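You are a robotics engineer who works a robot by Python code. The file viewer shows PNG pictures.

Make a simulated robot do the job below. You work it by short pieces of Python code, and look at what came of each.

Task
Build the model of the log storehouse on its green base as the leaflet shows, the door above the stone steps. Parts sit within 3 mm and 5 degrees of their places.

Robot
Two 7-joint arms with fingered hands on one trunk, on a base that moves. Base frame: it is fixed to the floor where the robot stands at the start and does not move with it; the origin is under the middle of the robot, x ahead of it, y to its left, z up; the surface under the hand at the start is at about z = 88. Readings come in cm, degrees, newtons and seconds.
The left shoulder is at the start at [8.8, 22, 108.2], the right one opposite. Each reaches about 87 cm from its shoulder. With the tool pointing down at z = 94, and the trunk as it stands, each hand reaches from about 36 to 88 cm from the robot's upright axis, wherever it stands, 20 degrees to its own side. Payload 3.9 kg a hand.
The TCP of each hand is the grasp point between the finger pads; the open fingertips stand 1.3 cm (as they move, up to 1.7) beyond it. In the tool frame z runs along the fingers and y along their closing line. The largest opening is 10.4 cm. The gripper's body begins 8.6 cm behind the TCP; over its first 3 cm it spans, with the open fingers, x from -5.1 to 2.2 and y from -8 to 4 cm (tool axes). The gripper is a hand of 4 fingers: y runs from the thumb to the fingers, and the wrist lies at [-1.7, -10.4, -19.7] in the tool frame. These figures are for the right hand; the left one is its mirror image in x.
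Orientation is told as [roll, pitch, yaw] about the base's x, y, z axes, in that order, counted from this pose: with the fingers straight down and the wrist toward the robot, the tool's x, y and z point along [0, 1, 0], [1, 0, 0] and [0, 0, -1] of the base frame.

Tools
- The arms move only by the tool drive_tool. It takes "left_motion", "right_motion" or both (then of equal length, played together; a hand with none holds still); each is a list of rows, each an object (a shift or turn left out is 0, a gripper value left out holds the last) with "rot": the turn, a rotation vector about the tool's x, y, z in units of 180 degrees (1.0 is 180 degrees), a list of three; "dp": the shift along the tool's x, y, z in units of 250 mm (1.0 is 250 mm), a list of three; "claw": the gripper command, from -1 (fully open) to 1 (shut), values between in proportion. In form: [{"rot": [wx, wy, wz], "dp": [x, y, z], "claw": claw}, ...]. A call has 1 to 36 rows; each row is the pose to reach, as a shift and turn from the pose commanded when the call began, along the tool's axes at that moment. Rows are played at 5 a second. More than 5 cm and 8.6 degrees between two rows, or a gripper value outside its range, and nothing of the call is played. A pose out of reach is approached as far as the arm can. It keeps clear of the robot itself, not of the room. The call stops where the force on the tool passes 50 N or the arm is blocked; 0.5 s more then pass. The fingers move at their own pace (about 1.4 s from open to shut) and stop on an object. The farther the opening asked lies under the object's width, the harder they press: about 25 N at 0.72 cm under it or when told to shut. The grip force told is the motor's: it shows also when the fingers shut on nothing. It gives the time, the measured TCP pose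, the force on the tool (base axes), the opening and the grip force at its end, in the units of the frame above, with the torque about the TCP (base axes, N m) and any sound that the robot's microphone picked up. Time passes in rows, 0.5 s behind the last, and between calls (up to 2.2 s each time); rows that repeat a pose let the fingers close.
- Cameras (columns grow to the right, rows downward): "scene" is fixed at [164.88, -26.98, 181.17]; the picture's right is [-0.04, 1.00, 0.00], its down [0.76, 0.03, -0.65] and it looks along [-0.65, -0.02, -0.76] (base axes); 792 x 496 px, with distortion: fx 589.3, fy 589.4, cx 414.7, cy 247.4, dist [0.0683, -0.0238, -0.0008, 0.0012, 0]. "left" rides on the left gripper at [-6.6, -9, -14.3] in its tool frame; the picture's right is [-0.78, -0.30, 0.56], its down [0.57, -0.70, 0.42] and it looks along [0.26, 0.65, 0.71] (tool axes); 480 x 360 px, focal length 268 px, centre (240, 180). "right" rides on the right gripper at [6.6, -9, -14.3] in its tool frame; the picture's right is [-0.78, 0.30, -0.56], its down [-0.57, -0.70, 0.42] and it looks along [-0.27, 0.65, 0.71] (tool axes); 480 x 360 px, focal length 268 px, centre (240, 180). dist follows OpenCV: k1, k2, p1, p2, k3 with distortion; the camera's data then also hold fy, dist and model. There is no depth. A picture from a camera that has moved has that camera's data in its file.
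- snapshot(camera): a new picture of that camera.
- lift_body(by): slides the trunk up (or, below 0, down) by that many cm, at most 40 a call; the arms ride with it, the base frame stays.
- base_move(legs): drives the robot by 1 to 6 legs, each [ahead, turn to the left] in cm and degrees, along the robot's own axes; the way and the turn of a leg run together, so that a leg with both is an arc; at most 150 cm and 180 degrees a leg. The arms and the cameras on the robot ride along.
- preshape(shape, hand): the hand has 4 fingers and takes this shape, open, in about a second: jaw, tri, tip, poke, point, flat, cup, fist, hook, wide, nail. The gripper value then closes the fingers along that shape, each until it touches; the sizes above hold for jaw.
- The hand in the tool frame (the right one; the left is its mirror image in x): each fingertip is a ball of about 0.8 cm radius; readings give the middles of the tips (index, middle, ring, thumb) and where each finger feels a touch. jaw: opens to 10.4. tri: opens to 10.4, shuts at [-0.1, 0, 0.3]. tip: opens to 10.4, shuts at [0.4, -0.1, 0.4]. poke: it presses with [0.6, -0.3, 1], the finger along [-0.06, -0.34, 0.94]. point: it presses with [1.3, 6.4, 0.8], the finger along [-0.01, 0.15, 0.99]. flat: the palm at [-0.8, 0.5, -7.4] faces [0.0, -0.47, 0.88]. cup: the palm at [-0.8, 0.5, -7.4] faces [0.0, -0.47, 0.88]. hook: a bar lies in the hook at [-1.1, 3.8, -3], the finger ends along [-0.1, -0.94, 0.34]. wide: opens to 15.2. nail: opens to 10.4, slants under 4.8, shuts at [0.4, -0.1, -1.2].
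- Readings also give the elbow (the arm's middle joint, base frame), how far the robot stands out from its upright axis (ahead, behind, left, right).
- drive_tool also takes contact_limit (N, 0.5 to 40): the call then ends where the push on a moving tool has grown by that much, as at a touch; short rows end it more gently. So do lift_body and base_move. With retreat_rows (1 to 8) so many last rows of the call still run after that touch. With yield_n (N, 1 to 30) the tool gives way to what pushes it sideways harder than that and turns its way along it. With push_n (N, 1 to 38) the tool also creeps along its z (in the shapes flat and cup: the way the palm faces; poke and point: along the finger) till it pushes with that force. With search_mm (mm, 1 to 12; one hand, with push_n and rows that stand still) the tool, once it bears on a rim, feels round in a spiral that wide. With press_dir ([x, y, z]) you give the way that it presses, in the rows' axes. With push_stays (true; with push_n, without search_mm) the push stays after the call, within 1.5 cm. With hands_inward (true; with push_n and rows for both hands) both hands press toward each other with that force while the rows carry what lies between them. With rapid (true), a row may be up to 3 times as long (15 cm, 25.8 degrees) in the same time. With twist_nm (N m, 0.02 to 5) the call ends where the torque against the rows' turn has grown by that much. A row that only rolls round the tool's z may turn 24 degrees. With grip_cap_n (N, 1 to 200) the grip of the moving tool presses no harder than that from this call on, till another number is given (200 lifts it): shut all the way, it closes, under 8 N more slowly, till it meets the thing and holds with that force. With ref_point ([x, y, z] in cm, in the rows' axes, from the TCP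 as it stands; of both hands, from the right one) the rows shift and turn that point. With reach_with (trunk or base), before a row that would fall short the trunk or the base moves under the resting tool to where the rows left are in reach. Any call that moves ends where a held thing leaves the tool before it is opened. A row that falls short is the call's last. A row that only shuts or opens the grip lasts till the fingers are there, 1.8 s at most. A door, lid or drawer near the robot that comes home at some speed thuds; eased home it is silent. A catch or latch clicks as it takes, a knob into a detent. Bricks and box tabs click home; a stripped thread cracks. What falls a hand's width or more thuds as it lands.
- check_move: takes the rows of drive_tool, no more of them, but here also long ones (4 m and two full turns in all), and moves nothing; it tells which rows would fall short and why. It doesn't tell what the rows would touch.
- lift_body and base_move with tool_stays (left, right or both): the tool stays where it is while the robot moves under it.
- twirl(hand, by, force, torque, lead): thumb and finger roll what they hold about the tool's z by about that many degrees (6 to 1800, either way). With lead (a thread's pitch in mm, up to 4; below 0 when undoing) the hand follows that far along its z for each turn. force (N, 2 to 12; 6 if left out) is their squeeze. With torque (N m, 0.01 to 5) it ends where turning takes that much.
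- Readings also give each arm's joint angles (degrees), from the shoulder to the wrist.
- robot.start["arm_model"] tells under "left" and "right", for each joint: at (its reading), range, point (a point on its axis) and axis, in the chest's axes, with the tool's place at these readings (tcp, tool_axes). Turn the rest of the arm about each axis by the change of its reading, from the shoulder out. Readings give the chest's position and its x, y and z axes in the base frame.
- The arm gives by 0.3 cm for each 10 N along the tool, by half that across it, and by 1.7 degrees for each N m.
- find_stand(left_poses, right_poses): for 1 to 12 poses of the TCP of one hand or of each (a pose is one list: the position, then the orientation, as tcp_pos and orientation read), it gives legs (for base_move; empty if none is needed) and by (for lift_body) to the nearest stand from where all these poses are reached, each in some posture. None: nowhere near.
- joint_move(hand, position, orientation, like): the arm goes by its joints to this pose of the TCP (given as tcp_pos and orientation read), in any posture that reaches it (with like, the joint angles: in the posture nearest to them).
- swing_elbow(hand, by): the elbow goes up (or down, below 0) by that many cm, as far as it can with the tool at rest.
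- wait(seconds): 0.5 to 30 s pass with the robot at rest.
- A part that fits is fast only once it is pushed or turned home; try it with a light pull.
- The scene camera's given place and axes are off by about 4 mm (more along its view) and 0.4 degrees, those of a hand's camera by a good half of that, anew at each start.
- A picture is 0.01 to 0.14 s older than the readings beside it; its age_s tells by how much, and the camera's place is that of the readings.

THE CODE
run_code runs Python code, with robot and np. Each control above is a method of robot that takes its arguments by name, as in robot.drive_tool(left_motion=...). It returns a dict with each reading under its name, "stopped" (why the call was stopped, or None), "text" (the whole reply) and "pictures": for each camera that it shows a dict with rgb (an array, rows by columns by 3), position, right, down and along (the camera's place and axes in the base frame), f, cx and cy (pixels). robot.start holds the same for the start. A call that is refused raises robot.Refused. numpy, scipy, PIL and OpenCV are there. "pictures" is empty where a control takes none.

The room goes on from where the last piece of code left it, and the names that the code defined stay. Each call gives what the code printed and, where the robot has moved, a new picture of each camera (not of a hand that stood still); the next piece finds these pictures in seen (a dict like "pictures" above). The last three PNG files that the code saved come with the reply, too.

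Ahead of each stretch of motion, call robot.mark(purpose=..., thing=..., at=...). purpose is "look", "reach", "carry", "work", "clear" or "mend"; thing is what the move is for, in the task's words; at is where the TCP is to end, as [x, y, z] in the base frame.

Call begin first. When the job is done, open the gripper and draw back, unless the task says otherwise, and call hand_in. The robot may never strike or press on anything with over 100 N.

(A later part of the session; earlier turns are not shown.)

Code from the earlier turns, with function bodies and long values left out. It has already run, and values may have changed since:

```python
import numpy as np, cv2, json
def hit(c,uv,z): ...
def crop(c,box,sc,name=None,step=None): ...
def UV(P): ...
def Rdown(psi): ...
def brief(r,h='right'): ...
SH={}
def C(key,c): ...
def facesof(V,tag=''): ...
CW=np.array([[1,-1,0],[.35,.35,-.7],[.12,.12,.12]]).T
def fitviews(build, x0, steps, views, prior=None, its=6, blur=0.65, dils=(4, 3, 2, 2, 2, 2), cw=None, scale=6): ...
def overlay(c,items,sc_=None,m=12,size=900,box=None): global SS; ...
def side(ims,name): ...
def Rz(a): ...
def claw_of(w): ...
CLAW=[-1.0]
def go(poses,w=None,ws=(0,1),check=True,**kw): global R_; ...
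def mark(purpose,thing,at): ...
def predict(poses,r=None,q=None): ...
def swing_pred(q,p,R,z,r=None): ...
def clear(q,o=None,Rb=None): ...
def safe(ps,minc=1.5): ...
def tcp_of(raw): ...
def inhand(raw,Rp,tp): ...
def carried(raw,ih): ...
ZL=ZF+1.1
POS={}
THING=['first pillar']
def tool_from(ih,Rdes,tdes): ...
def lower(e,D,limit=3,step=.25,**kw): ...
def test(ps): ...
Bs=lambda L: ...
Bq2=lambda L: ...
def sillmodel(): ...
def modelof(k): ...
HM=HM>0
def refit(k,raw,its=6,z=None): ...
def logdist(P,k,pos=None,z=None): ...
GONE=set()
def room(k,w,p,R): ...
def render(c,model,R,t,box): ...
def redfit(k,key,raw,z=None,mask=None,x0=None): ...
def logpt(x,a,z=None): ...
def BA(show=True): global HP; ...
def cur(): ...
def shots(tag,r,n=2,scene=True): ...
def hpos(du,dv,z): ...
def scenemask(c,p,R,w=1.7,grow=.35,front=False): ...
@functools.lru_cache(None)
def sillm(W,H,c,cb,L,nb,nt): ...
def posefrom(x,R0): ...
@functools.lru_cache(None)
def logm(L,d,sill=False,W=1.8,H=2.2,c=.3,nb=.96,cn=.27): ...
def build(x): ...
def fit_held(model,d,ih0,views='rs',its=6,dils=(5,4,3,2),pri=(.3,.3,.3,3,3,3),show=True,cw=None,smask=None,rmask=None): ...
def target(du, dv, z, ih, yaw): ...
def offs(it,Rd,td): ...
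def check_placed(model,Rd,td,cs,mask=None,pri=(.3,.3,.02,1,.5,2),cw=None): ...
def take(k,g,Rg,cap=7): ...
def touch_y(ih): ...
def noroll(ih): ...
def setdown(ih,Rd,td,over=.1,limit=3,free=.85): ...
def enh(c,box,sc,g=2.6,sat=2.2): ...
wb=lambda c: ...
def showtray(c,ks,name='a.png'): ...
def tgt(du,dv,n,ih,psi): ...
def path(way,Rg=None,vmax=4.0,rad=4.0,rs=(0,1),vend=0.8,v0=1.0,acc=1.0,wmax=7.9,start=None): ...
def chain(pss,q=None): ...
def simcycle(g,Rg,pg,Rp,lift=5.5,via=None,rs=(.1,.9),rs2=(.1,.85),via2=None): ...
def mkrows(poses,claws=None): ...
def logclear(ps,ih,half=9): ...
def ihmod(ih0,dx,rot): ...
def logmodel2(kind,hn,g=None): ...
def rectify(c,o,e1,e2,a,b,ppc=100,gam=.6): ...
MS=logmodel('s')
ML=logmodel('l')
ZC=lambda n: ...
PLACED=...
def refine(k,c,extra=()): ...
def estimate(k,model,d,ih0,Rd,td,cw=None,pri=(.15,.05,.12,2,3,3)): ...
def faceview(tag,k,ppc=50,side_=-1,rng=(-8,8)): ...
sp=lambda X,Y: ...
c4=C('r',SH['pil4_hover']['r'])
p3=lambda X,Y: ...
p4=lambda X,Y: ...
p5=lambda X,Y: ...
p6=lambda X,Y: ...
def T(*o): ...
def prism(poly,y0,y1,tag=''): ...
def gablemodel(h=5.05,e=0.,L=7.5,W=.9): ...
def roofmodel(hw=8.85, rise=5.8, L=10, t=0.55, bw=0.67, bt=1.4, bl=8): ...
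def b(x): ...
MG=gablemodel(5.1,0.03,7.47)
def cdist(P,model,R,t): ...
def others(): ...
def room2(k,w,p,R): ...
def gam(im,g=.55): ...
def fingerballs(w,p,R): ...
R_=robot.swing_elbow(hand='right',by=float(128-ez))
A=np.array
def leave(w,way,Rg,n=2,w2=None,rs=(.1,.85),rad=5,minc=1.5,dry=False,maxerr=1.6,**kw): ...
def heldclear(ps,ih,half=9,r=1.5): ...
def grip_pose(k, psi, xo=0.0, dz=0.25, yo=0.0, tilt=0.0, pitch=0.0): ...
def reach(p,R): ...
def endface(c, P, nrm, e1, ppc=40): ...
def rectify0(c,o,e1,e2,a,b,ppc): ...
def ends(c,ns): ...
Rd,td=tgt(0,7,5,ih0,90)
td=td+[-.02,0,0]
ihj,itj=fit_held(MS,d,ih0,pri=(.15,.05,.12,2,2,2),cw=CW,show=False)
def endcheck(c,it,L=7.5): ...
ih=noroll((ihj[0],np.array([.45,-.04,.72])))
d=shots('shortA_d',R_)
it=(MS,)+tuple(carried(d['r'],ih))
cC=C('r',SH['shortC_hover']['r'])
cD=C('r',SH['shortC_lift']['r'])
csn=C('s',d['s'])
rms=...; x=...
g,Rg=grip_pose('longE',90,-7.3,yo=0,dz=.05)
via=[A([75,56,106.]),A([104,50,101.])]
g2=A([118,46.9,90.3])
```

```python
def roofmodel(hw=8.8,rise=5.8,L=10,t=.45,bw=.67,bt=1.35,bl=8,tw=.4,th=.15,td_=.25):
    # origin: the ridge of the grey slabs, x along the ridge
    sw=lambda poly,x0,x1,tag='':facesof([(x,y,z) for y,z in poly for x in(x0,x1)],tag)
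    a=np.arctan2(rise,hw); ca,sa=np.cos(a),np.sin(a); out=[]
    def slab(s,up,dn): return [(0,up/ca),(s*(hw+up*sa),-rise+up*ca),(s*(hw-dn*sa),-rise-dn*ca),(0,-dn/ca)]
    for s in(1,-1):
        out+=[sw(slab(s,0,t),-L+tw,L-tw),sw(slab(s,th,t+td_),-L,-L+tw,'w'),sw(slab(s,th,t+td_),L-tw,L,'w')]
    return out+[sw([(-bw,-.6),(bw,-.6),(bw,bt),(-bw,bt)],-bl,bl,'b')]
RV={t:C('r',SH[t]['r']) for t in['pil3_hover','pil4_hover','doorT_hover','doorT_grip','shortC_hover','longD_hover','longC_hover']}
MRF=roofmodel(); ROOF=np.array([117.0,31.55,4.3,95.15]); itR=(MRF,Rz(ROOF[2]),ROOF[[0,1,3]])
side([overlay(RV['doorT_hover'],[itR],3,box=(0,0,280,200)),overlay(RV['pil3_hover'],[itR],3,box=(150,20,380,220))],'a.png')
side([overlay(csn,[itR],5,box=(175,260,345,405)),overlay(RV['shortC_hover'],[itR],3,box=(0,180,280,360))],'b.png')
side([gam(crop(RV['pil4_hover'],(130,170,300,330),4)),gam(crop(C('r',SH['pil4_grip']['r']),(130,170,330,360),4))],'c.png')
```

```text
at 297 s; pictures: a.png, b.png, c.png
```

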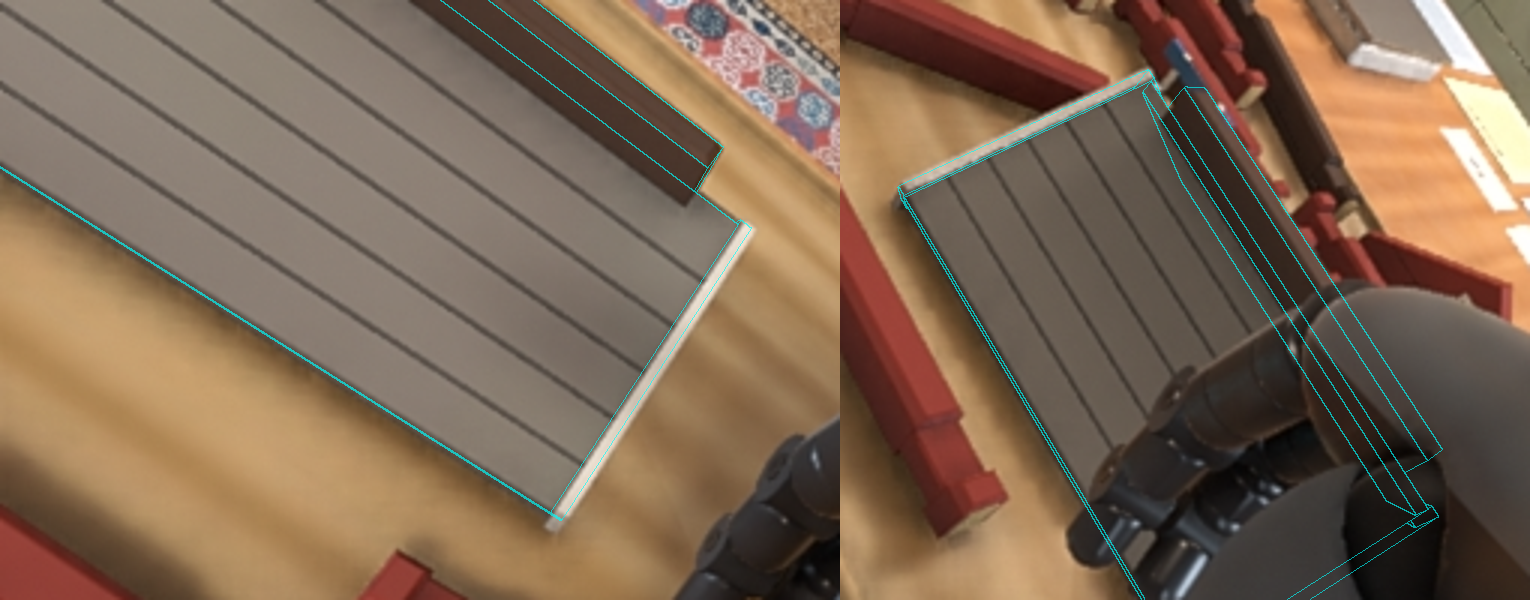

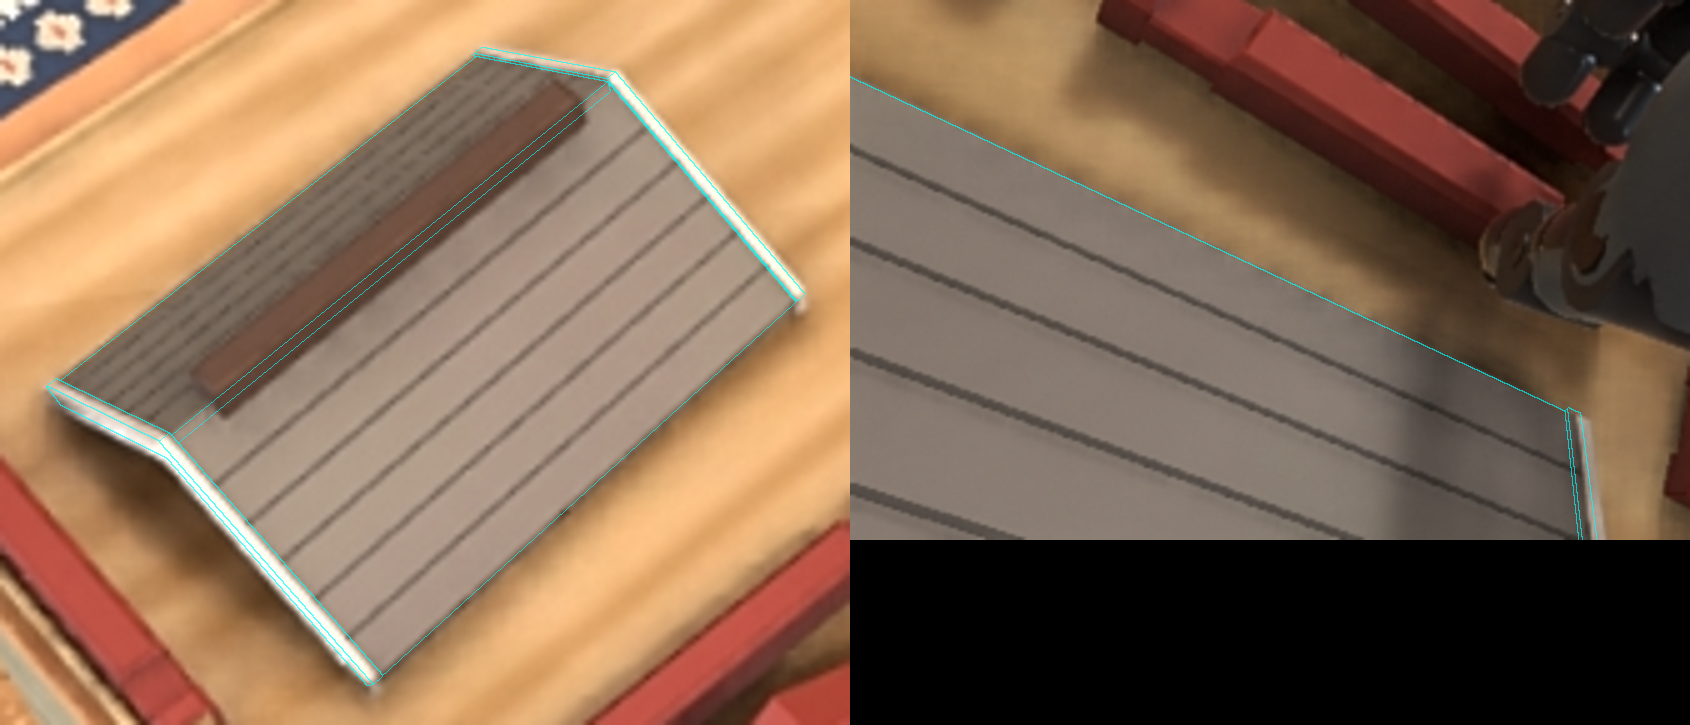

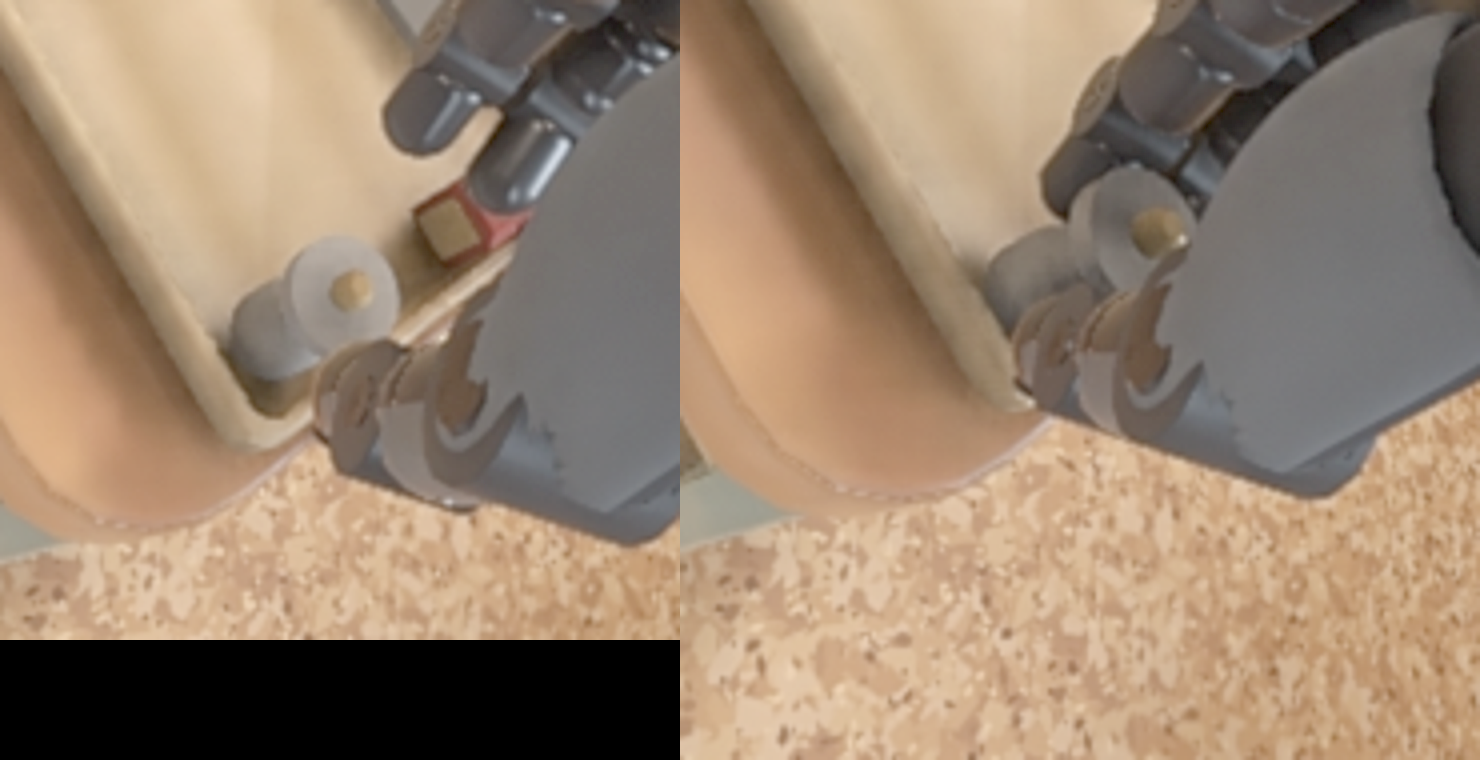

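```python
print(UV(c4['position']).round(1),UV(csn['position']).round(1))
ims=[]
for c_,v0 in((c4,20.3),(csn,20.3),(csn,30)):
    ims.append(rectify(c_,[0,v0,0],[1,0,0],[0,0,1],(129,135),(87,92),ppc=70))
for z in(88.8,89.1,89.4,89.7):
    print(z,[UV(hit(c4,p,z)).round(2).tolist() for p in((229.5,253.3),(259.5,228.3))],[UV(hit(csn,p,z)).round(2).tolist() for p in((144.5,340.5),(210.5,412.5))])
ims=[rectify(c_,[0,0,89.1],[1,0,0],[0,1,0],(128,135),(12,25),ppc=55) for c_ in(c4,C('r',SH['pil3_hover']['r']),csn)]
side(ims,'a.png')
ims=[rectify(c_,[0,0,89.1],[1,0,0],[0,1,0],(73,80),(50,60),ppc=55) for c_ in(C('r',SH['shortA_hover']['r']),C('r',SH['shortA_grip']['r']),C('r',SH['shortB_hover']['r']),csn)]
side(ims,'b.png')
```

```text
[129.6   4.1 110. ] [139.2  91.8 180.6]
88.8 [[132.67, 18.53, 88.8], [132.54, 23.39, 88.8]] [[132.74, 18.65, 88.8], [132.2, 38.64, 88.8]]
89.1 [[132.63, 18.32, 89.1], [132.5, 23.12, 89.1]] [[132.77, 18.89, 89.1], [132.22, 38.81, 89.1]]
89.4 [[132.58, 18.12, 89.4], [132.46, 22.84, 89.4]] [[132.79, 19.13, 89.4], [132.24, 38.98, 89.4]]
89.7 [[132.54, 17.91, 89.7], [132.42, 22.57, 89.7]] [[132.81, 19.37, 89.7], [132.26, 39.16, 89.7]]
at 297 s; pictures: a.png, b.png
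```

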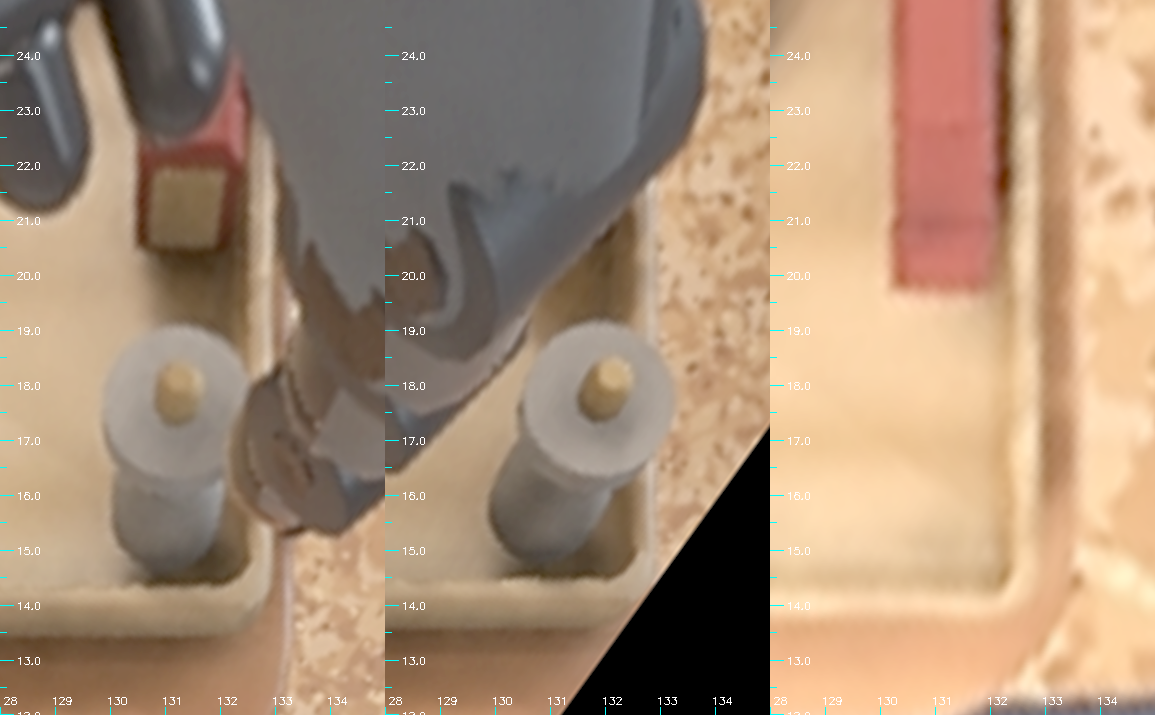

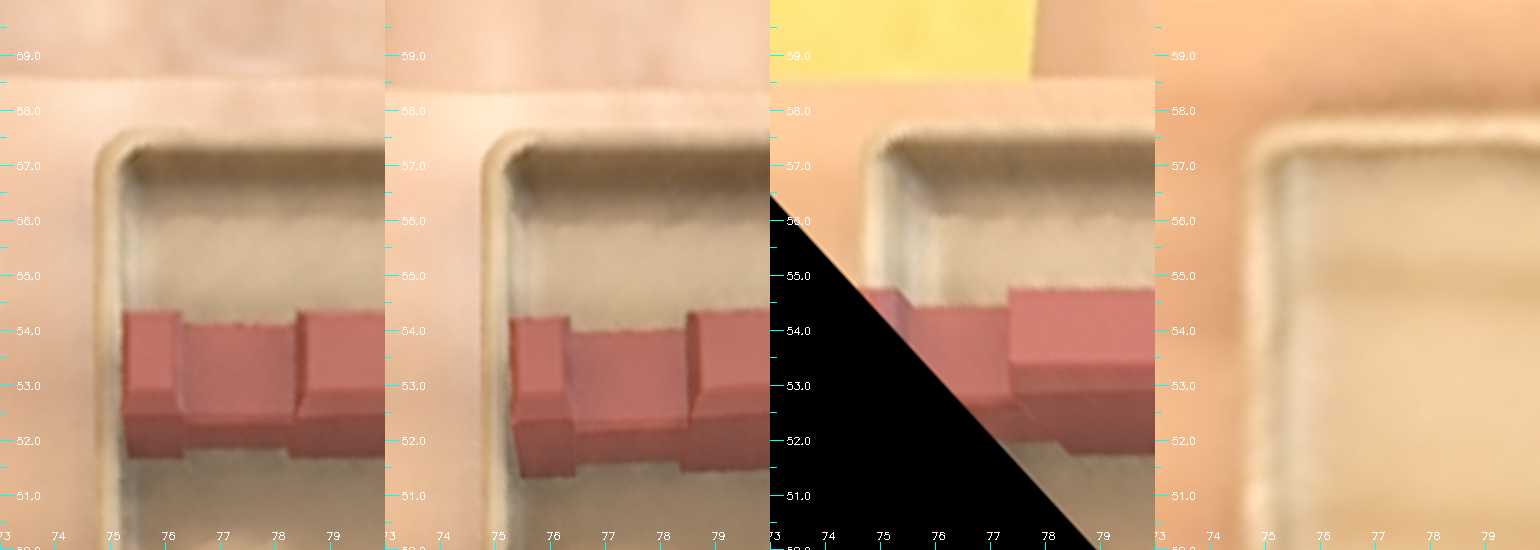

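```python
MRF=roofmodel(L=10.1)
x,sd,rms=fitviews(lambda x:[(ML,Rz(x[2]),np.r_[x[:2],ZL])],POS['longF'],[.05,.05,.4],[(csn,None)],its=6,dils=(4,3,2),cw=CW); print('longF',POS['longF'].round(2),x.round(2),rms)
for tilt,pitch in((0,0),(-4,0),(-7,0),(-4,8),(-4,-8),(-7,8),(-7,-8)):
    print(tilt,pitch,[(xo,room2('longF',2.4,*grip_pose('longF',0,xo,dz=.35,yo=-.15,tilt=tilt,pitch=pitch)).get('roof')) for xo in(0,1,2,2.5,3,3.4)])
g,Rg=grip_pose('longF',0,2.5,dz=.35,yo=-.15,tilt=-5); print(g)
for via,rs in [([A([78,56,106.]),A([110,42,103.])],(.05,.5)),([A([78,56,106.]),A([112,40,103.])],(.05,.8))]:
    for du,psi in((5.5,180),(-5.5,180),(5.5,0)):
        simcycle(g,Rg,hpos(du,-2.5 if psi==0 else 2.5,ZC(6)+.65),Rdown(psi),lift=4,via=via+[g+[0,0,10]],rs=rs,via2=[g+[0,0,12],A([100,42,105.]),A([78,50,106.5])],rs2=(.1,.8))
    leave(2.8,[4]+via+[g+[0,0,10],g+[0,0,4],g],Rg,rs=rs,rad=5,dry=True)
```

```text
longF [131.31  29.89  89.69] [131.33  29.94  89.75] 2.1194626780672556
0 0 [(0, -0.26), (1, -0.18), (2, -0.1), (2.5, 0.05), (3, 0.24), (3.4, 0.41)]
-4 0 [(0, 0.11), (1, 0.05), (2, 0.19), (2.5, 0.34), (3, 0.52), (3.4, 0.52)]
-7 0 [(0, 0.29), (1, 0.24), (2, 0.41), (2.5, 0.55), (3, 0.63), (3.4, 0.61)]
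-4 8 [(0, 0.08), (1, 0.07), (2, 0.3), (2.5, 0.48), (3, 0.54), (3.4, 0.51)]
-4 -8 [(0, -0.18), (1, 0.07), (2, 0.09), (2.5, 0.19), (3, 0.34), (3.4, 0.48)]
-7 8 [(0, 0.25), (1, 0.28), (2, 0.52), (2.5, 0.66), (3, 0.62), (3.4, 0.61)]
-7 -8 [(0, 0.11), (1, 0.25), (2, 0.29), (2.5, 0.4), (3, 0.55), (3.4, 0.62)]
[131.47705738  27.3840603   90.40863009]
  seg 29 err 28.9 clear 6.0 elbow z 146 [  53.  120. -144.   90.   41.   -3.  169.] dq 38 |j6| 1
  seg 3 err 37.9 clear 31.7 elbow z 146 [  63.  125. -144.   92.   33.   -8.  169.] dq 4 |j6| 3
  seg 34 err 35.6 clear 14.5 elbow z 142 [  88.   80. -138.   72.   10.   38.   79.] dq 15 |j6| 1
  seg 2 err 0.0 clear 14.2 elbow z 141 [  85.   79. -137.   70.   12.   37.   77.] dq 2 |j6| 37
  seg 29 err 28.9 clear 6.0 elbow z 146 [  53.  120. -144.   90.   41.   -3.  169.] dq 38 |j6| 1
  seg 3 err 37.9 clear 31.7 elbow z 146 [  63.  125. -144.   92.   33.   -8.  169.] dq 4 |j6| 3
  seg 35 err 35.6 clear 14.2 elbow z 139 [  85.   65. -133.   58.    9.   39.   90.] dq 19 |j6| 0
  seg 2 err 0.0 clear 13.9 elbow z 138 [  82.   63. -132.   56.   11.   38.   88.] dq 1 |j6| 38
  seg 29 err 28.9 clear 6.0 elbow z 146 [  53.  120. -144.   90.   41.   -3.  169.] dq 38 |j6| 1
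  seg 3 err 37.9 clear 31.7 elbow z 146 [  63.  125. -144.   92.   33.   -8.  169.] dq 4 |j6| 3
  seg 26 err 39.9 clear 6.1 elbow z 150 [-55. 144. -11. 120.  80.   8. 169.] dq 32 |j6| 0
  seg 2 err 37.4 clear 8.2 elbow z 149 [-58. 144. -11. 119.  81.   8. 169.] dq 2 |j6| 8
pred [  63.  125. -144.   92.   33.   -8.  169.] err 37.9 clear 5.5 rows 31 dq 45.0 min|j6| 1.0 | every row is in reach
  seg 27 err 28.9 clear 6.0 elbow z 146 [  53.  120. -144.   90.   41.   -3.  169.] dq 38 |j6| 1
  seg 3 err 37.9 clear 31.7 elbow z 146 [  63.  125. -144.   92.   33.   -8.  169.] dq 4 |j6| 3
  seg 34 err 35.6 clear 14.5 elbow z 142 [  88.   80. -138.   72.   10.   38.   79.] dq 15 |j6| 1
  seg 2 err 0.0 clear 14.2 elbow z 141 [  85.   79. -137.   70.   12.   37.   77.] dq 2 |j6| 37
  seg 27 err 28.9 clear 6.0 elbow z 146 [  53.  120. -144.   90.   41.   -3.  169.] dq 38 |j6| 1
  seg 3 err 37.9 clear 31.7 elbow z 146 [  63.  125. -144.   92.   33.   -8.  169.] dq 4 |j6| 3
  seg 35 err 35.6 clear 14.2 elbow z 139 [  85.   65. -133.   58.    9.   39.   90.] dq 19 |j6| 0
  seg 2 err 0.0 clear 13.9 elbow z 138 [  82.   63. -132.   56.   11.   38.   88.] dq 1 |j6| 38
  seg 27 err 28.9 clear 6.0 elbow z 146 [  53.  120. -144.   90.   41.   -3.  169.] dq 38 |j6| 1
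  seg 3 err 37.9 clear 31.7 elbow z 146 [  63.  125. -144.   92.   33.   -8.  169.] dq 4 |j6| 3
  seg 26 err 39.9 clear 6.1 elbow z 150 [-55. 144. -11. 120.  80.   8. 169.] dq 32 |j6| 0
  seg 2 err 37.4 clear 8.2 elbow z 149 [-58. 144. -11. 119.  81.   8. 169.] dq 2 |j6| 8
pred [  63.  125. -144.   92.   33.   -8.  169.] err 37.9 clear 5.5 rows 30 dq 42.0 min|j6| 0.0 | every row is in reach
at 297 s; pictures: scene
```

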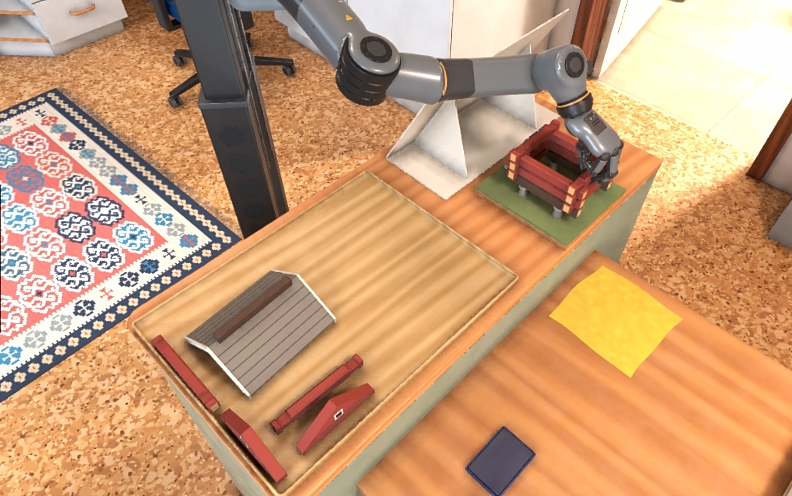

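```python
p0,R0=cur(); viaS=A([74,56,105.])
ps1=path([p0+[0,0,4],viaS],R0,v0=.5,rad=4,vend=.8); pr=predict(ps1); q=pr[-1][0]; print(q.round(0),pr[-1][2][3].round(0),clear(q))
def simfrom(q,start,segs):
    pss=[]
    for way,R,rs in segs:
        pss.append(path(way,R,rs=rs,rad=5,v0=.5,start=start)); start=pss[-1][-1]
    return chain(pss,q=q),start
gE,RE=grip_pose('longE',90,-7.3,yo=0,dz=.05,tilt=5); gF,RF=grip_pose('longF',0,2.3,dz=.35,yo=-.15,tilt=-5,pitch=5)
for ez in(124,120):
    q1=swing_pred(q,*ps1[-1],ez)[0]; print('elbow',ez,q1.round(0),clear(q1))
    q2,st=simfrom(q1,ps1[-1],[([A([104,50,101.]),gE+[0,0,7],gE],RE,(.1,.8)),([g2],Rdown(90),(0,1)),([g2+[0,0,7],A([100,48,103.]),A([75,50,106.5]),hpos(-1.5,0,106.3),hpos(-5.5,0,102)],Rdown(180),(.15,.8))])
    print(' then F'); q3,st=simfrom(q2,st,[([st[0]+[0,0,4],A([75,48,106.]),A([112,40,103.]),gF+[0,0,10],gF],RF,(.05,.85))])
    for psi in(0,180): simfrom(q3,st,[([gF+[0,0,12],A([100,42,105.]),A([75,48,106.5]),hpos(9,0,106.3),hpos(5.5,-2.3 if psi==0 else 2.3,102)],Rdown(psi),(.1,.85))])
```

```text
[ -1. 104. -34. 104.  49. -40.  92.] [ 98.  23. 141.] 11.565307542503707
elbow 124 [-12.  66.   5. 101.  35. -66.  63.] 10.968055135647365
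  seg 15 err 0.0 clear 11.1 elbow z 124 [-46.  50.  24.  80.  54. -22.  21.] dq 6 |j6| 22
  seg 5 err 0.0 clear 33.8 elbow z 127 [-49.  59.  23.  67.  90. -24.  -8.] dq 13 |j6| 20
  seg 24 err 0.3 clear 7.9 elbow z 125 [ 36.  58. -32.  75.  86. -57. -33.] dq 14 |j6| 24
 then F
  seg 32 err 0.0 clear 8.4 elbow z 122 [-55.  30.  42.  80.  28. -59.  94.] dq 28 |j6| 24
  seg 26 err 1.0 clear 7.4 elbow z 130 [  58.   58.  -68.   75.   74. -111.  167.] dq 16 |j6| 59
  seg 32 err 0.0 clear 12.9 elbow z 126 [ 21.  67. -18.  80.  93. -61. -43.] dq 12 |j6| 49
elbow 120 [ -8.  57.   9. 100.  30. -71.  55.] 10.840462105951348
  seg 15 err 0.0 clear 11.1 elbow z 120 [-42.  43.  31.  80.  53. -29.  11.] dq 6 |j6| 29
  seg 5 err 0.0 clear 33.4 elbow z 124 [-44.  51.  33.  67.  78. -32. -10.] dq 8 |j6| 29
  seg 24 err 0.0 clear 7.5 elbow z 125 [ 36.  57. -30.  75.  84. -58. -33.] dq 13 |j6| 32
 then F
  seg 32 err 0.0 clear 8.1 elbow z 122 [-55.  30.  42.  80.  28. -59.  94.] dq 20 |j6| 31
  seg 26 err 1.0 clear 7.4 elbow z 130 [  58.   58.  -68.   75.   74. -111.  167.] dq 16 |j6| 59
  seg 32 err 0.0 clear 12.9 elbow z 126 [ 21.  67. -18.  80.  93. -61. -43.] dq 12 |j6| 49
at 297 s; pictures: none, as the robot has not moved
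```

```python
gE,RE=grip_pose('longE',90,-7.4,yo=.05,dz=.1,tilt=5); print(room2('longE',2.5,gE,RE))
THING[0]='long log'; mark('reach',THING[0],gE)
leave(2.8,[4,A([68,56,105.])],Rdown(90),rs=(.3,.9),rad=4)
R_=robot.swing_elbow(hand='right',by=float(120-R_['right_elbow'][2])); brief(R_)
ps=path([A([102,50,101.]),gE+[0,0,7],gE+[0,0,3.5]],RE,rs=(.1,.8),rad=5,v0=1); test(ps)
go(safe(ps),w=2.5,ws=(0,.5))
d=shots('longE_hover',R_); c=C('r',d['r']); cs=C('s',d['s'])
x,sd,rms=fitviews(lambda x:[(ML,Rz(x[2]),np.r_[x[:2],ZL])]*2,POS['longE'],[.05,.05,.4],[(csn,None),(c,HM)],its=6,dils=(4,3,2),cw=CW); print('longE',POS['longE'].round(2),x.round(2),rms); POS['longE']=x
side([overlay(c,[(ML,Rz(x[2]),np.r_[x[:2],ZL]),(MG,Rz(POS['gA'][2]),np.r_[POS['gA'][:2],ZL])],3,box=(150,130,480,360))]+ends(cs,[3,5]),'a.png')
```

```text
{'gA': 0.5}
pred [ 13.  91. -37. 101.  45. -56.  86.] err 0.0 clear 5.5 rows 10
t 300.7 stop None | uv [ 68.09  55.95 104.9 ] ori [0.2, 0.1, 47.2] psi 89.8 F [0.0, 0.4, 0.4] w 2.61 gf 0.2 
   q [13.5, 90.9, -37.1, 101.2, 45.5, -56.2, 85.9] elbow [ 96.  25. 135.] base [38.37, -64.92, 97.4] chest [38.64, -65.14, 135.4]
   tips [[0.92, 2.17, 0.4], [-1.08, 2.09, 0.34], [-3.0, -0.69, -5.42], [-0.01, -2.21, 0.34]] {}
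t 302.2 stop None | uv [ 68.09  55.95 104.87] ori [-0.2, -0.2, 47.2] psi 89.8 F [0.2, -0.4, -0.2] w 2.61 gf 0.0 
   q [2.4, 59.6, -3.3, 97.5, 27.4, -74.6, 62.3] elbow [ 95.  21. 121.] base [38.37, -64.93, 97.4] chest [38.6, -65.05, 135.31]
pred [-50.  49.  30.  86.  54. -28.  20.] err 0.0 clear 8.3 rows 15 dq 7.0 min|j6| 28.0 | every row is in reach
pred q [-50.  49.  30.  86.  54. -28.  20.] err 0.0 clear 8.3 rows 15 max dq 7.0
t 305.6 stop None | uv [110.46  48.49  93.48] ori [0.1, -4.8, 47.0] psi 89.6 F [0.5, 1.0, 0.8] w 2.46 gf 0.1 
   q [-48.5, 47.4, 31.3, 85.7, 53.8, -29.1, 18.4] elbow [108.   3. 124.] base [38.37, -64.93, 97.4] chest [38.6, -65.1, 135.56]
   tips [[0.9, 2.11, 0.46], [-1.1, 2.0, 0.37], [-3.0, -0.69, -5.42], [0.04, -2.16, 0.28]] {} torque [0.01, 0.0, -0.02]
longE [117.99  48.76  -0.7 ] [117.92  48.79  -1.99] 2.154400625288845
3 front dv,dz [-0.02  0.03] area 2.06
3 back dv,dz [0.01 0.08] area 2.1
5 front dv,dz [-0.21 -0.05] area 2.1
5 back dv,dz [-0.06  0.12] area 2.1
at 306 s; pictures: scene, right, a.png
```

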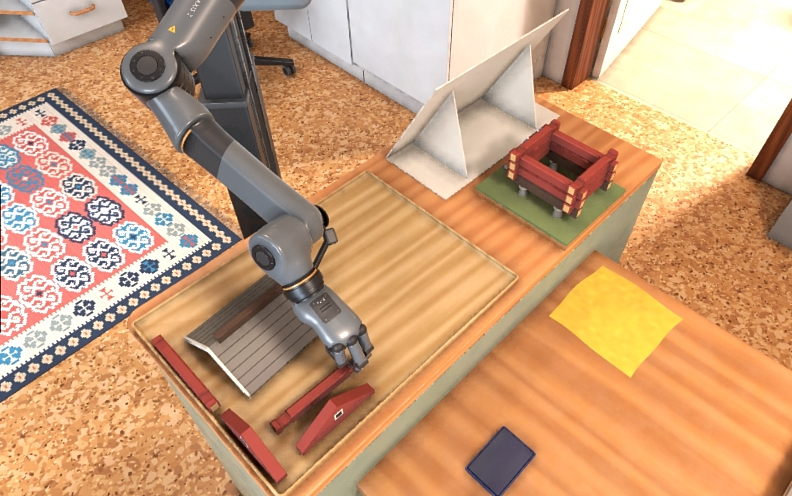

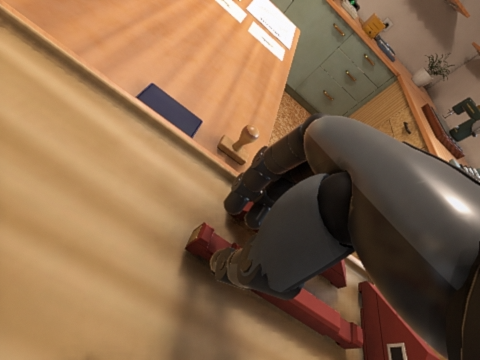

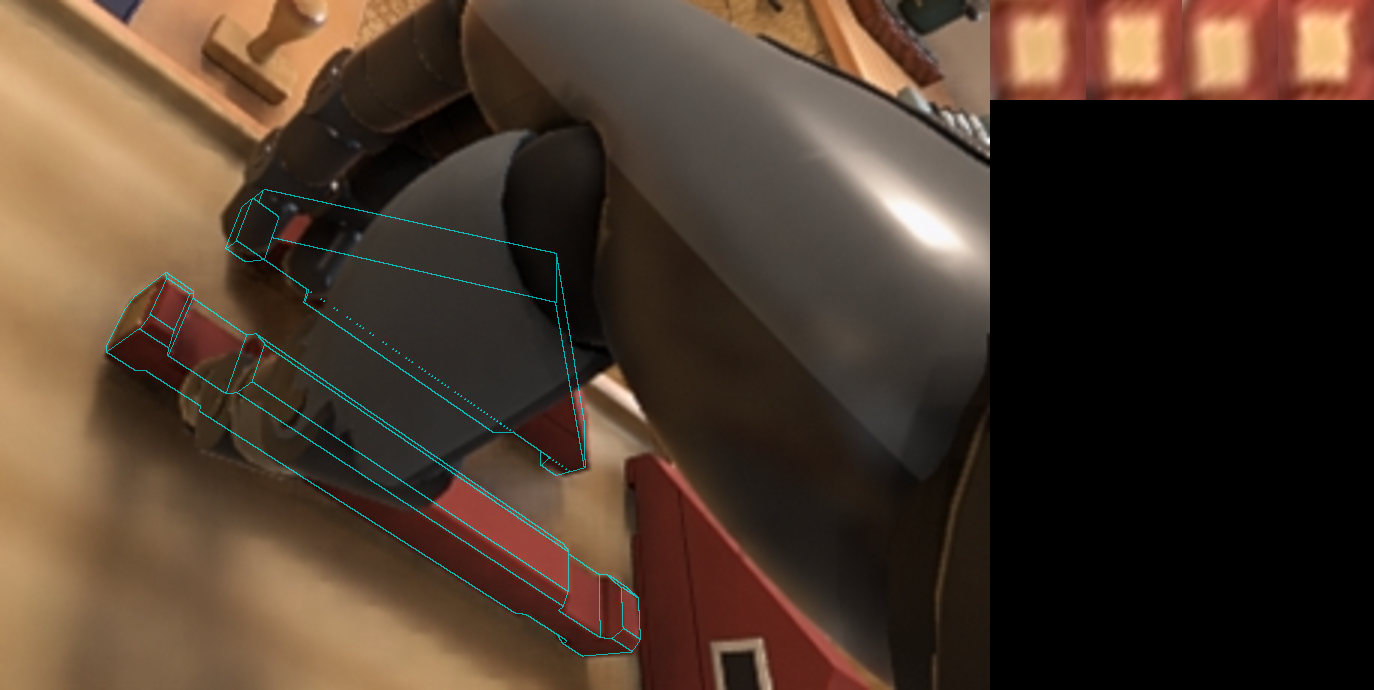

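```python
POS['longE']=np.array([117.96,48.77,-1.2])
gE,RE=grip_pose('longE',90,-7.4,yo=.0,dz=.1,tilt=5); print(gE,room2('longE',2.5,gE,RE))
ps=path([gE+[0,0,2.4],gE],RE,vmax=1.2,vend=.4,v0=.8,rs=(0,.6),rad=1.5)
rows=mkrows(ps+[ps[-1]],[CLAW[0]]*len(ps)+[1.0])
R_=robot.drive_tool(right_motion=rows,grip_cap_n=7,contact_limit=4); brief(R_); print(R_['right_fingertips'],R_.get('right_touch'),cur()[0].round(2))
```

```text
[110.56096585  48.89360472  90.15863009] {'gA': 0.39}
t 308.6 stop None | uv [110.45  48.82  90.17] ori [0.3, -4.7, 45.9] psi 88.5 F [-0.3, 0.5, -0.7] w 1.24 gf 6.9 
   q [-43.6, 46.2, 27.9, 80.1, 51.6, -26.8, 17.9] elbow [107.   5. 122.] base [38.37, -64.93, 97.4] chest [38.59, -65.1, 135.56]
[[0.77, 1.43, 0.37], [-1.08, 1.42, 0.29], [-3.0, -0.66, -5.86], [0.0, -1.59, 0.34]] [[0.86, 0.93, 0.43], [-1.24, 0.87, 0.25], None, [0.02, -0.87, 0.39]] [110.54  48.87  90.23]
at 309 s; pictures: scene, right
```

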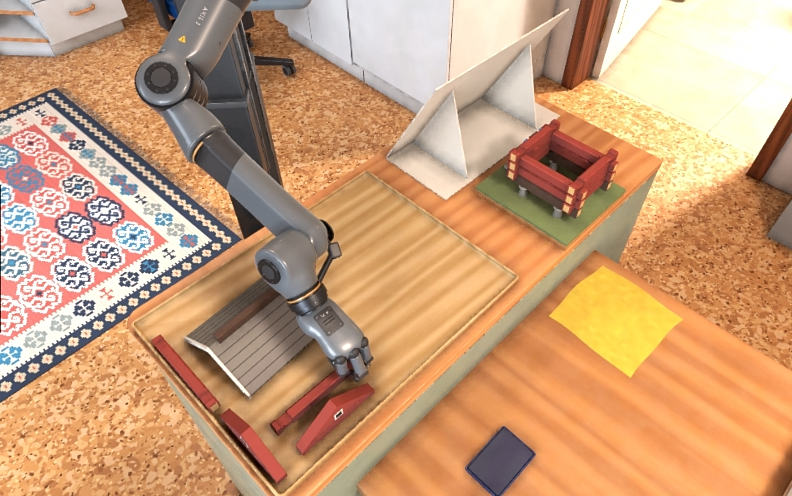

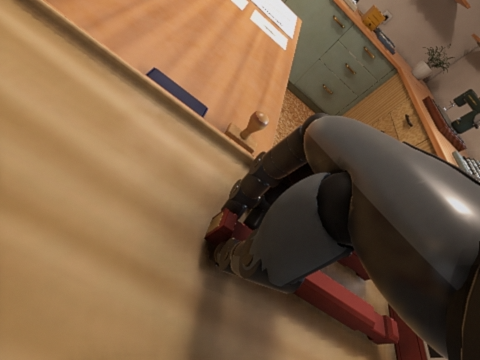

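```python
p0,R0=cur(); dr=A([-3.5,-2.2,.02]); mark('work',THING[0],p0+dr)
go(path([p0+dr],R0,vmax=1.2,v0=.3,vend=.3,acc=.4))
d=shots('longE_drag',R_); c=C('r',d['r']); cs=C('s',d['s']); pT,RT=tcp_of(d['r']); sm=scenemask(cs,pT,RT,grow=.6)
x,sd,rms=fitviews(lambda x:[(ML,Rz(x[2]),np.r_[x[:2],ZL])]*2,POS['longE']+[-3.5,-2.2,1],[.05,.05,.4],[(cs,sm),(c,HM)],its=7,dils=(7,5,4,3,2),cw=CW); print('longE',x.round(2),rms); POS['longE']=x
it=(ML,Rz(x[2]),np.r_[x[:2],ZL]); side([overlay(c,[it],3,box=(180,180,480,360)),overlay(cs,[it],size=600)],'a.png')
g,Rg=grip_pose('longE',90,0,yo=-.05,dz=.25); print(g,room2('longE',3.0,g,Rg))
```

```text
t 310.2 stop None | uv [107.13  46.74  90.22] ori [0.1, -5.0, 45.9] psi 88.5 F [-0.9, 0.7, -0.5] w 1.24 gf 6.8 
   q [-44.6, 39.5, 29.1, 89.1, 39.9, -30.4, 24.8] elbow [107.   1. 120.] base [38.37, -64.93, 97.4] chest [38.59, -65.1, 135.56]
   tips [[0.77, 1.43, 0.37], [-1.11, 1.43, 0.44], [-3.01, -0.54, -6.43], [0.0, -1.59, 0.34]] {'right_touch': [[0.82, 0.79, 0.45], [-1.21, 0.88, 0.27], None, [0.06, -0.93, 0.28]]} torque [-0.01, -0.03, 0.02]
longE [114.56  46.68  -1.23] 2.108730874859744
[114.5612142   46.73462384  90.31      ] {'gA': 0.69}
at 310 s; pictures: scene, right, a.png
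```

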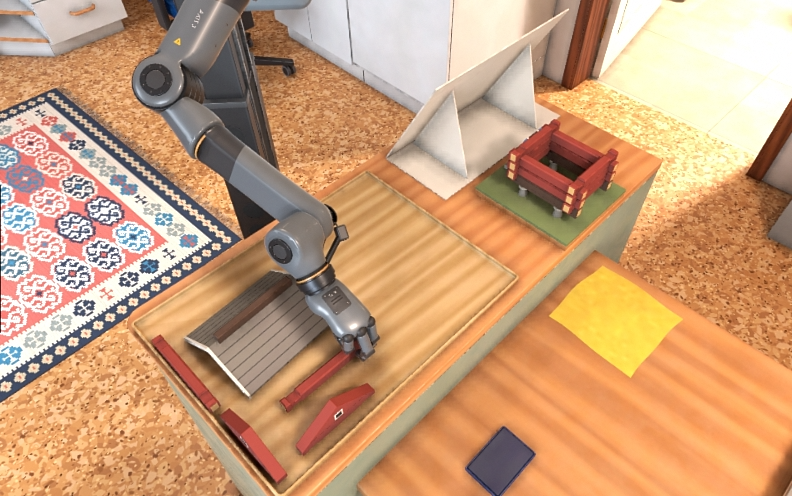

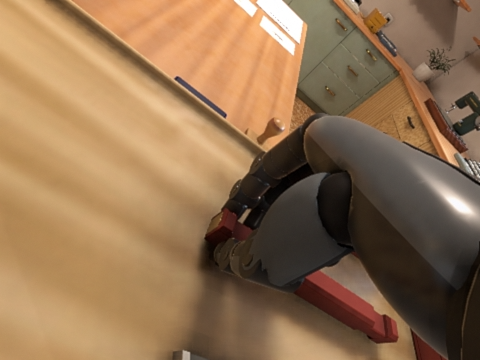

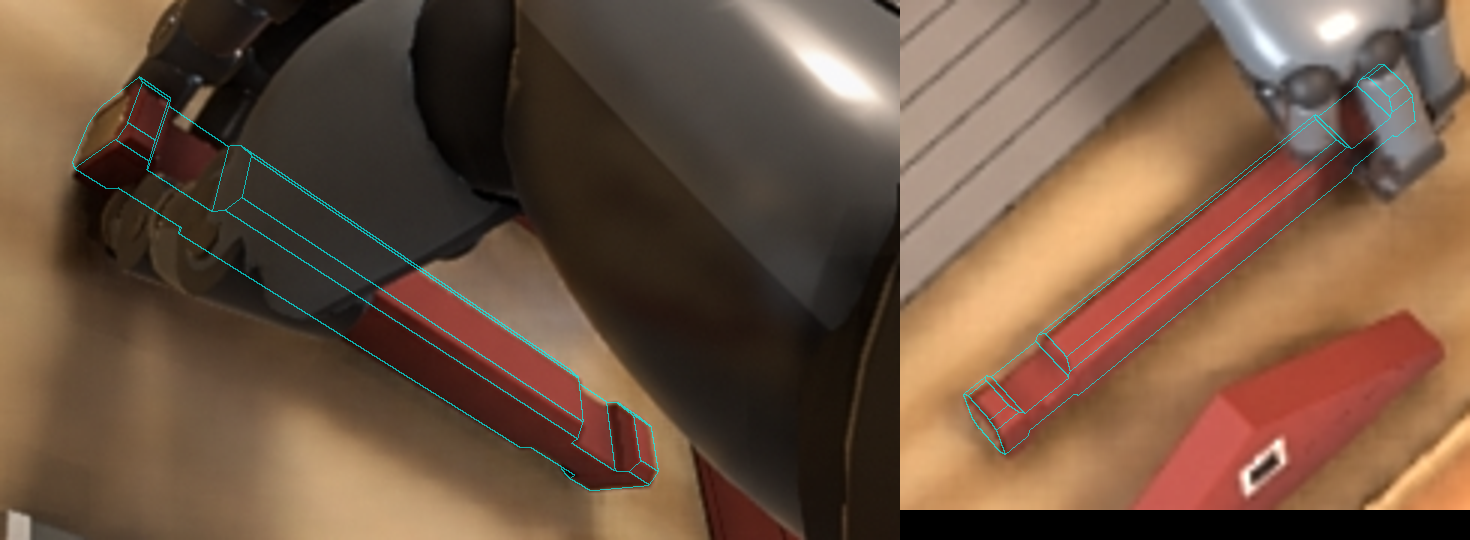

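```python
g,Rg=grip_pose('longE',90,0,yo=0,dz=.25); mark('reach',THING[0],g)
p0,R0=cur(); ps=[(p0,R0)]*2+path([g],Rg,vmax=2.2,v0=.6,vend=.4,rs=(.1,.9))
rows=mkrows(ps+[ps[-1]],[claw_of(3.0)]*len(ps)+[1.0]); assert 'every row is in reach' in robot.check_move(right_motion=rows)['text']
R_=robot.drive_tool(right_motion=rows,grip_cap_n=7); CLAW[0]=1.0; brief(R_); print(R_['right_fingertips'],R_.get('right_touch'),cur()[0].round(2))
GONE.add('longE'); d=shots('longE_grip',R_); tt=R_['right_touch']
Rp,tp=inhand(d['r'],Rz(POS['longE'][2]),np.r_[POS['longE'][:2],ZL]); tp[1]=((tt[0][1]+tt[1][1])/2+tt[3][1])/2; ih0=(Rp,tp); print(tp.round(2))
ihj,itj=fit_held(ML,d,ih0,pri=(.3,.05,.12,2,1,2),cw=CW)
p0,R0=cur()
Rd,td=tgt(-5.5,0,6,ih0,180); td=td+[-.02,0,0]; pg,Rg2=tool_from(ih0,Rd,td)
ps=path([p0+[0,0,7],A([98,48,102.5]),A([75,50,106.5]),pg+[4,0,4.3],pg+[0,0,1.8]],Rg2,rad=6,rs=(.2,.85),v0=.5,vend=.4)
chain([ps,path([pg],Rg2,vmax=1,start=ps[-1])]); print(logclear(ps,ih0),heldclear(ps,ih0)); test(ps)
```

```text
t 314.1 stop None | uv [114.65  46.85  90.28] ori [0.1, 0.1, 46.3] psi 88.9 F [0.1, 0.7, 0.0] w 1.17 gf 7.4 
   q [-48.5, 52.2, 27.1, 76.2, 68.5, -27.7, 7.9] elbow [109.   5. 125.] base [38.37, -64.93, 97.4] chest [38.58, -65.12, 135.56]
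[[0.79, 1.39, 0.46], [-1.11, 1.43, 0.44], [-2.99, -0.65, -5.62], [0.0, -1.59, 0.34]] [[0.79, 0.82, 0.45], [-1.14, 0.88, 0.46], None, [0.01, -0.97, 0.26]] [114.59  46.85  90.34]
[ 0.02 -0.06  0.64]
fit change (tool axes) [-0.06 -0.04  0.03  0.06  0.13 -0.99] rms 2.3 in tool [-0.04 -0.1   0.67]
  seg 23 err 0.0 clear 8.8 elbow z 126 [ 37.  59. -32.  76.  86. -59. -32.] dq 16 |j6| 28
  seg 2 err 0.0 clear 7.9 elbow z 125 [ 37.  58. -32.  74.  86. -58. -34.] dq 1 |j6| 58
11.0 {'gA': 5.1, 'gB': 4.7, 'roof': 4.4}
pred [ 37.  59. -32.  76.  86. -59. -32.] err 0.0 clear 8.8 rows 23 dq 16.0 min|j6| 28.0 | every row is in reach
at 314 s; pictures: scene, right, a.png
```

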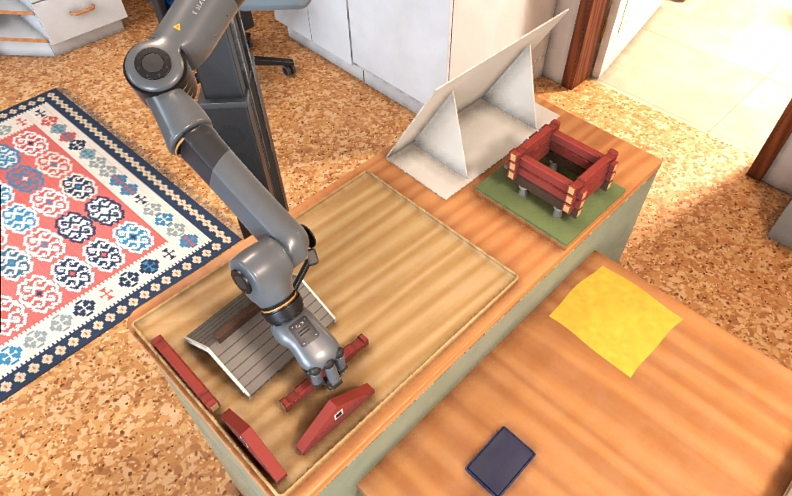

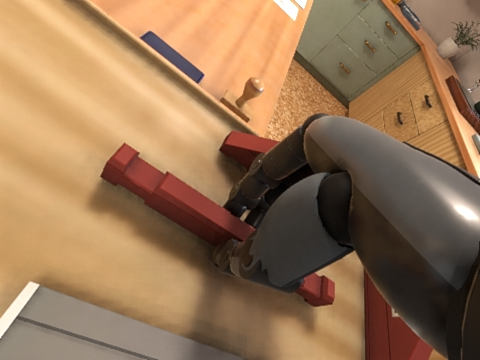

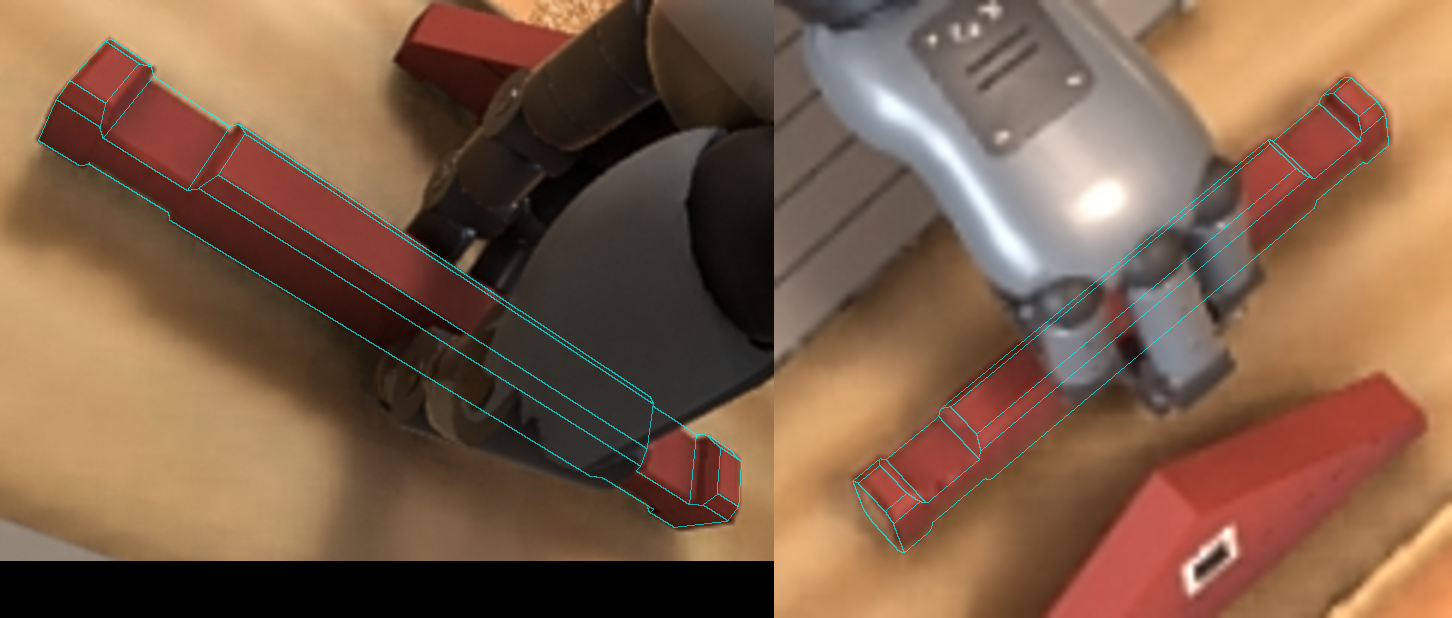

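```python
ps=path([p0+[0,0,10],A([98,48,103.5]),A([75,50,106.5]),pg+[4,0,4.3],pg+[0,0,1.8]],Rg2,rad=6,rs=(.1,.65),v0=.5,vend=.4)
chain([ps,path([pg],Rg2,vmax=1,start=ps[-1])]); hc=heldclear(ps,ih0); print(logclear(ps,ih0),hc); assert min(hc.values())>1.5
mark('carry',THING[0],pg)
r=go(safe(ps,2)); assert r['stopped'] is None; print('clear',clear(R_['right_joint angles']))
d=shots('longE_h',R_); ih=estimate('longE',ML,d,ih0,Rd,td)
ihj,itj=fit_held(ML,d,ih0,pri=(.15,.05,.12,2,2,2),cw=CW,show=False); offs(itj,Rd,td)
```

```text
seg 25 err 0.0 clear 8.4 elbow z 125 [ 37.  58. -29.  76.  85. -60. -32.] dq 10 |j6| 28
  seg 2 err 0.0 clear 7.4 elbow z 125 [ 36.  57. -30.  74.  84. -59. -34.] dq 1 |j6| 59
11.0 {'gA': 5.1, 'gB': 4.7, 'roof': 4.4}
pred q [ 37.  58. -29.  76.  85. -60. -32.] err 0.0 clear 8.4 rows 25 max dq 10.0
t 319.6 stop None | uv [ 45.79  48.81 103.72] ori [-0.1, 0.4, 137.7] psi 180.3 F [0.1, -0.1, 0.6] w 1.36 gf 7.1 
   q [34.1, 52.5, -21.2, 75.5, 77.4, -65.3, -33.0] elbow [ 82.  26. 123.] base [38.37, -64.93, 97.4] chest [38.58, -65.07, 135.57]
   tips [[0.73, 1.41, 0.4], [-1.09, 1.48, 0.32], [-3.04, -0.47, -6.42], [-0.12, -1.59, 0.31]] {'right_touch': [[0.81, 0.76, 0.43], [-1.11, 0.96, 0.27], None, [-0.08, -0.95, 0.25]]} torque [-0.01, 0.0, -0.06]
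clear 6.292566546577147
fit change (tool axes) [-0.06 -0.03  0.05 -0.52 -0.09 -0.81] rms 2.3 in tool [-0.04 -0.09  0.69]
fit change (tool axes) [-0.04  0.03  0.11  2.17 -1.17 -1.09] rms 2.1 in tool [-0.02 -0.03  0.75]
fit change (tool axes) [-0.16  0.07 -0.09  0.52  0.38 -2.54] rms 2.5 in tool [-0.14  0.01  0.56]
diff [ 2.7 -1.1 -0.3] scene [ 0.5  0.4 -2.5] -> rot [ 1.1 -0.5 -1.2] t [-0.07 -0.03  0.66]
part - place: shift [-0.16  0.02  1.64] turn about u,v,z [ 0.6 -1.4  1.2]
fit change (tool axes) [-0.05  0.02  0.06  2.27 -0.79 -1.44] rms 2.2 in tool [-0.03 -0.04  0.7 ]
part - place: shift [-0.14 -0.01  1.59] turn about u,v,z [ 0.9 -2.6  1.4]
at 320 s; pictures: scene, right, a.png
```

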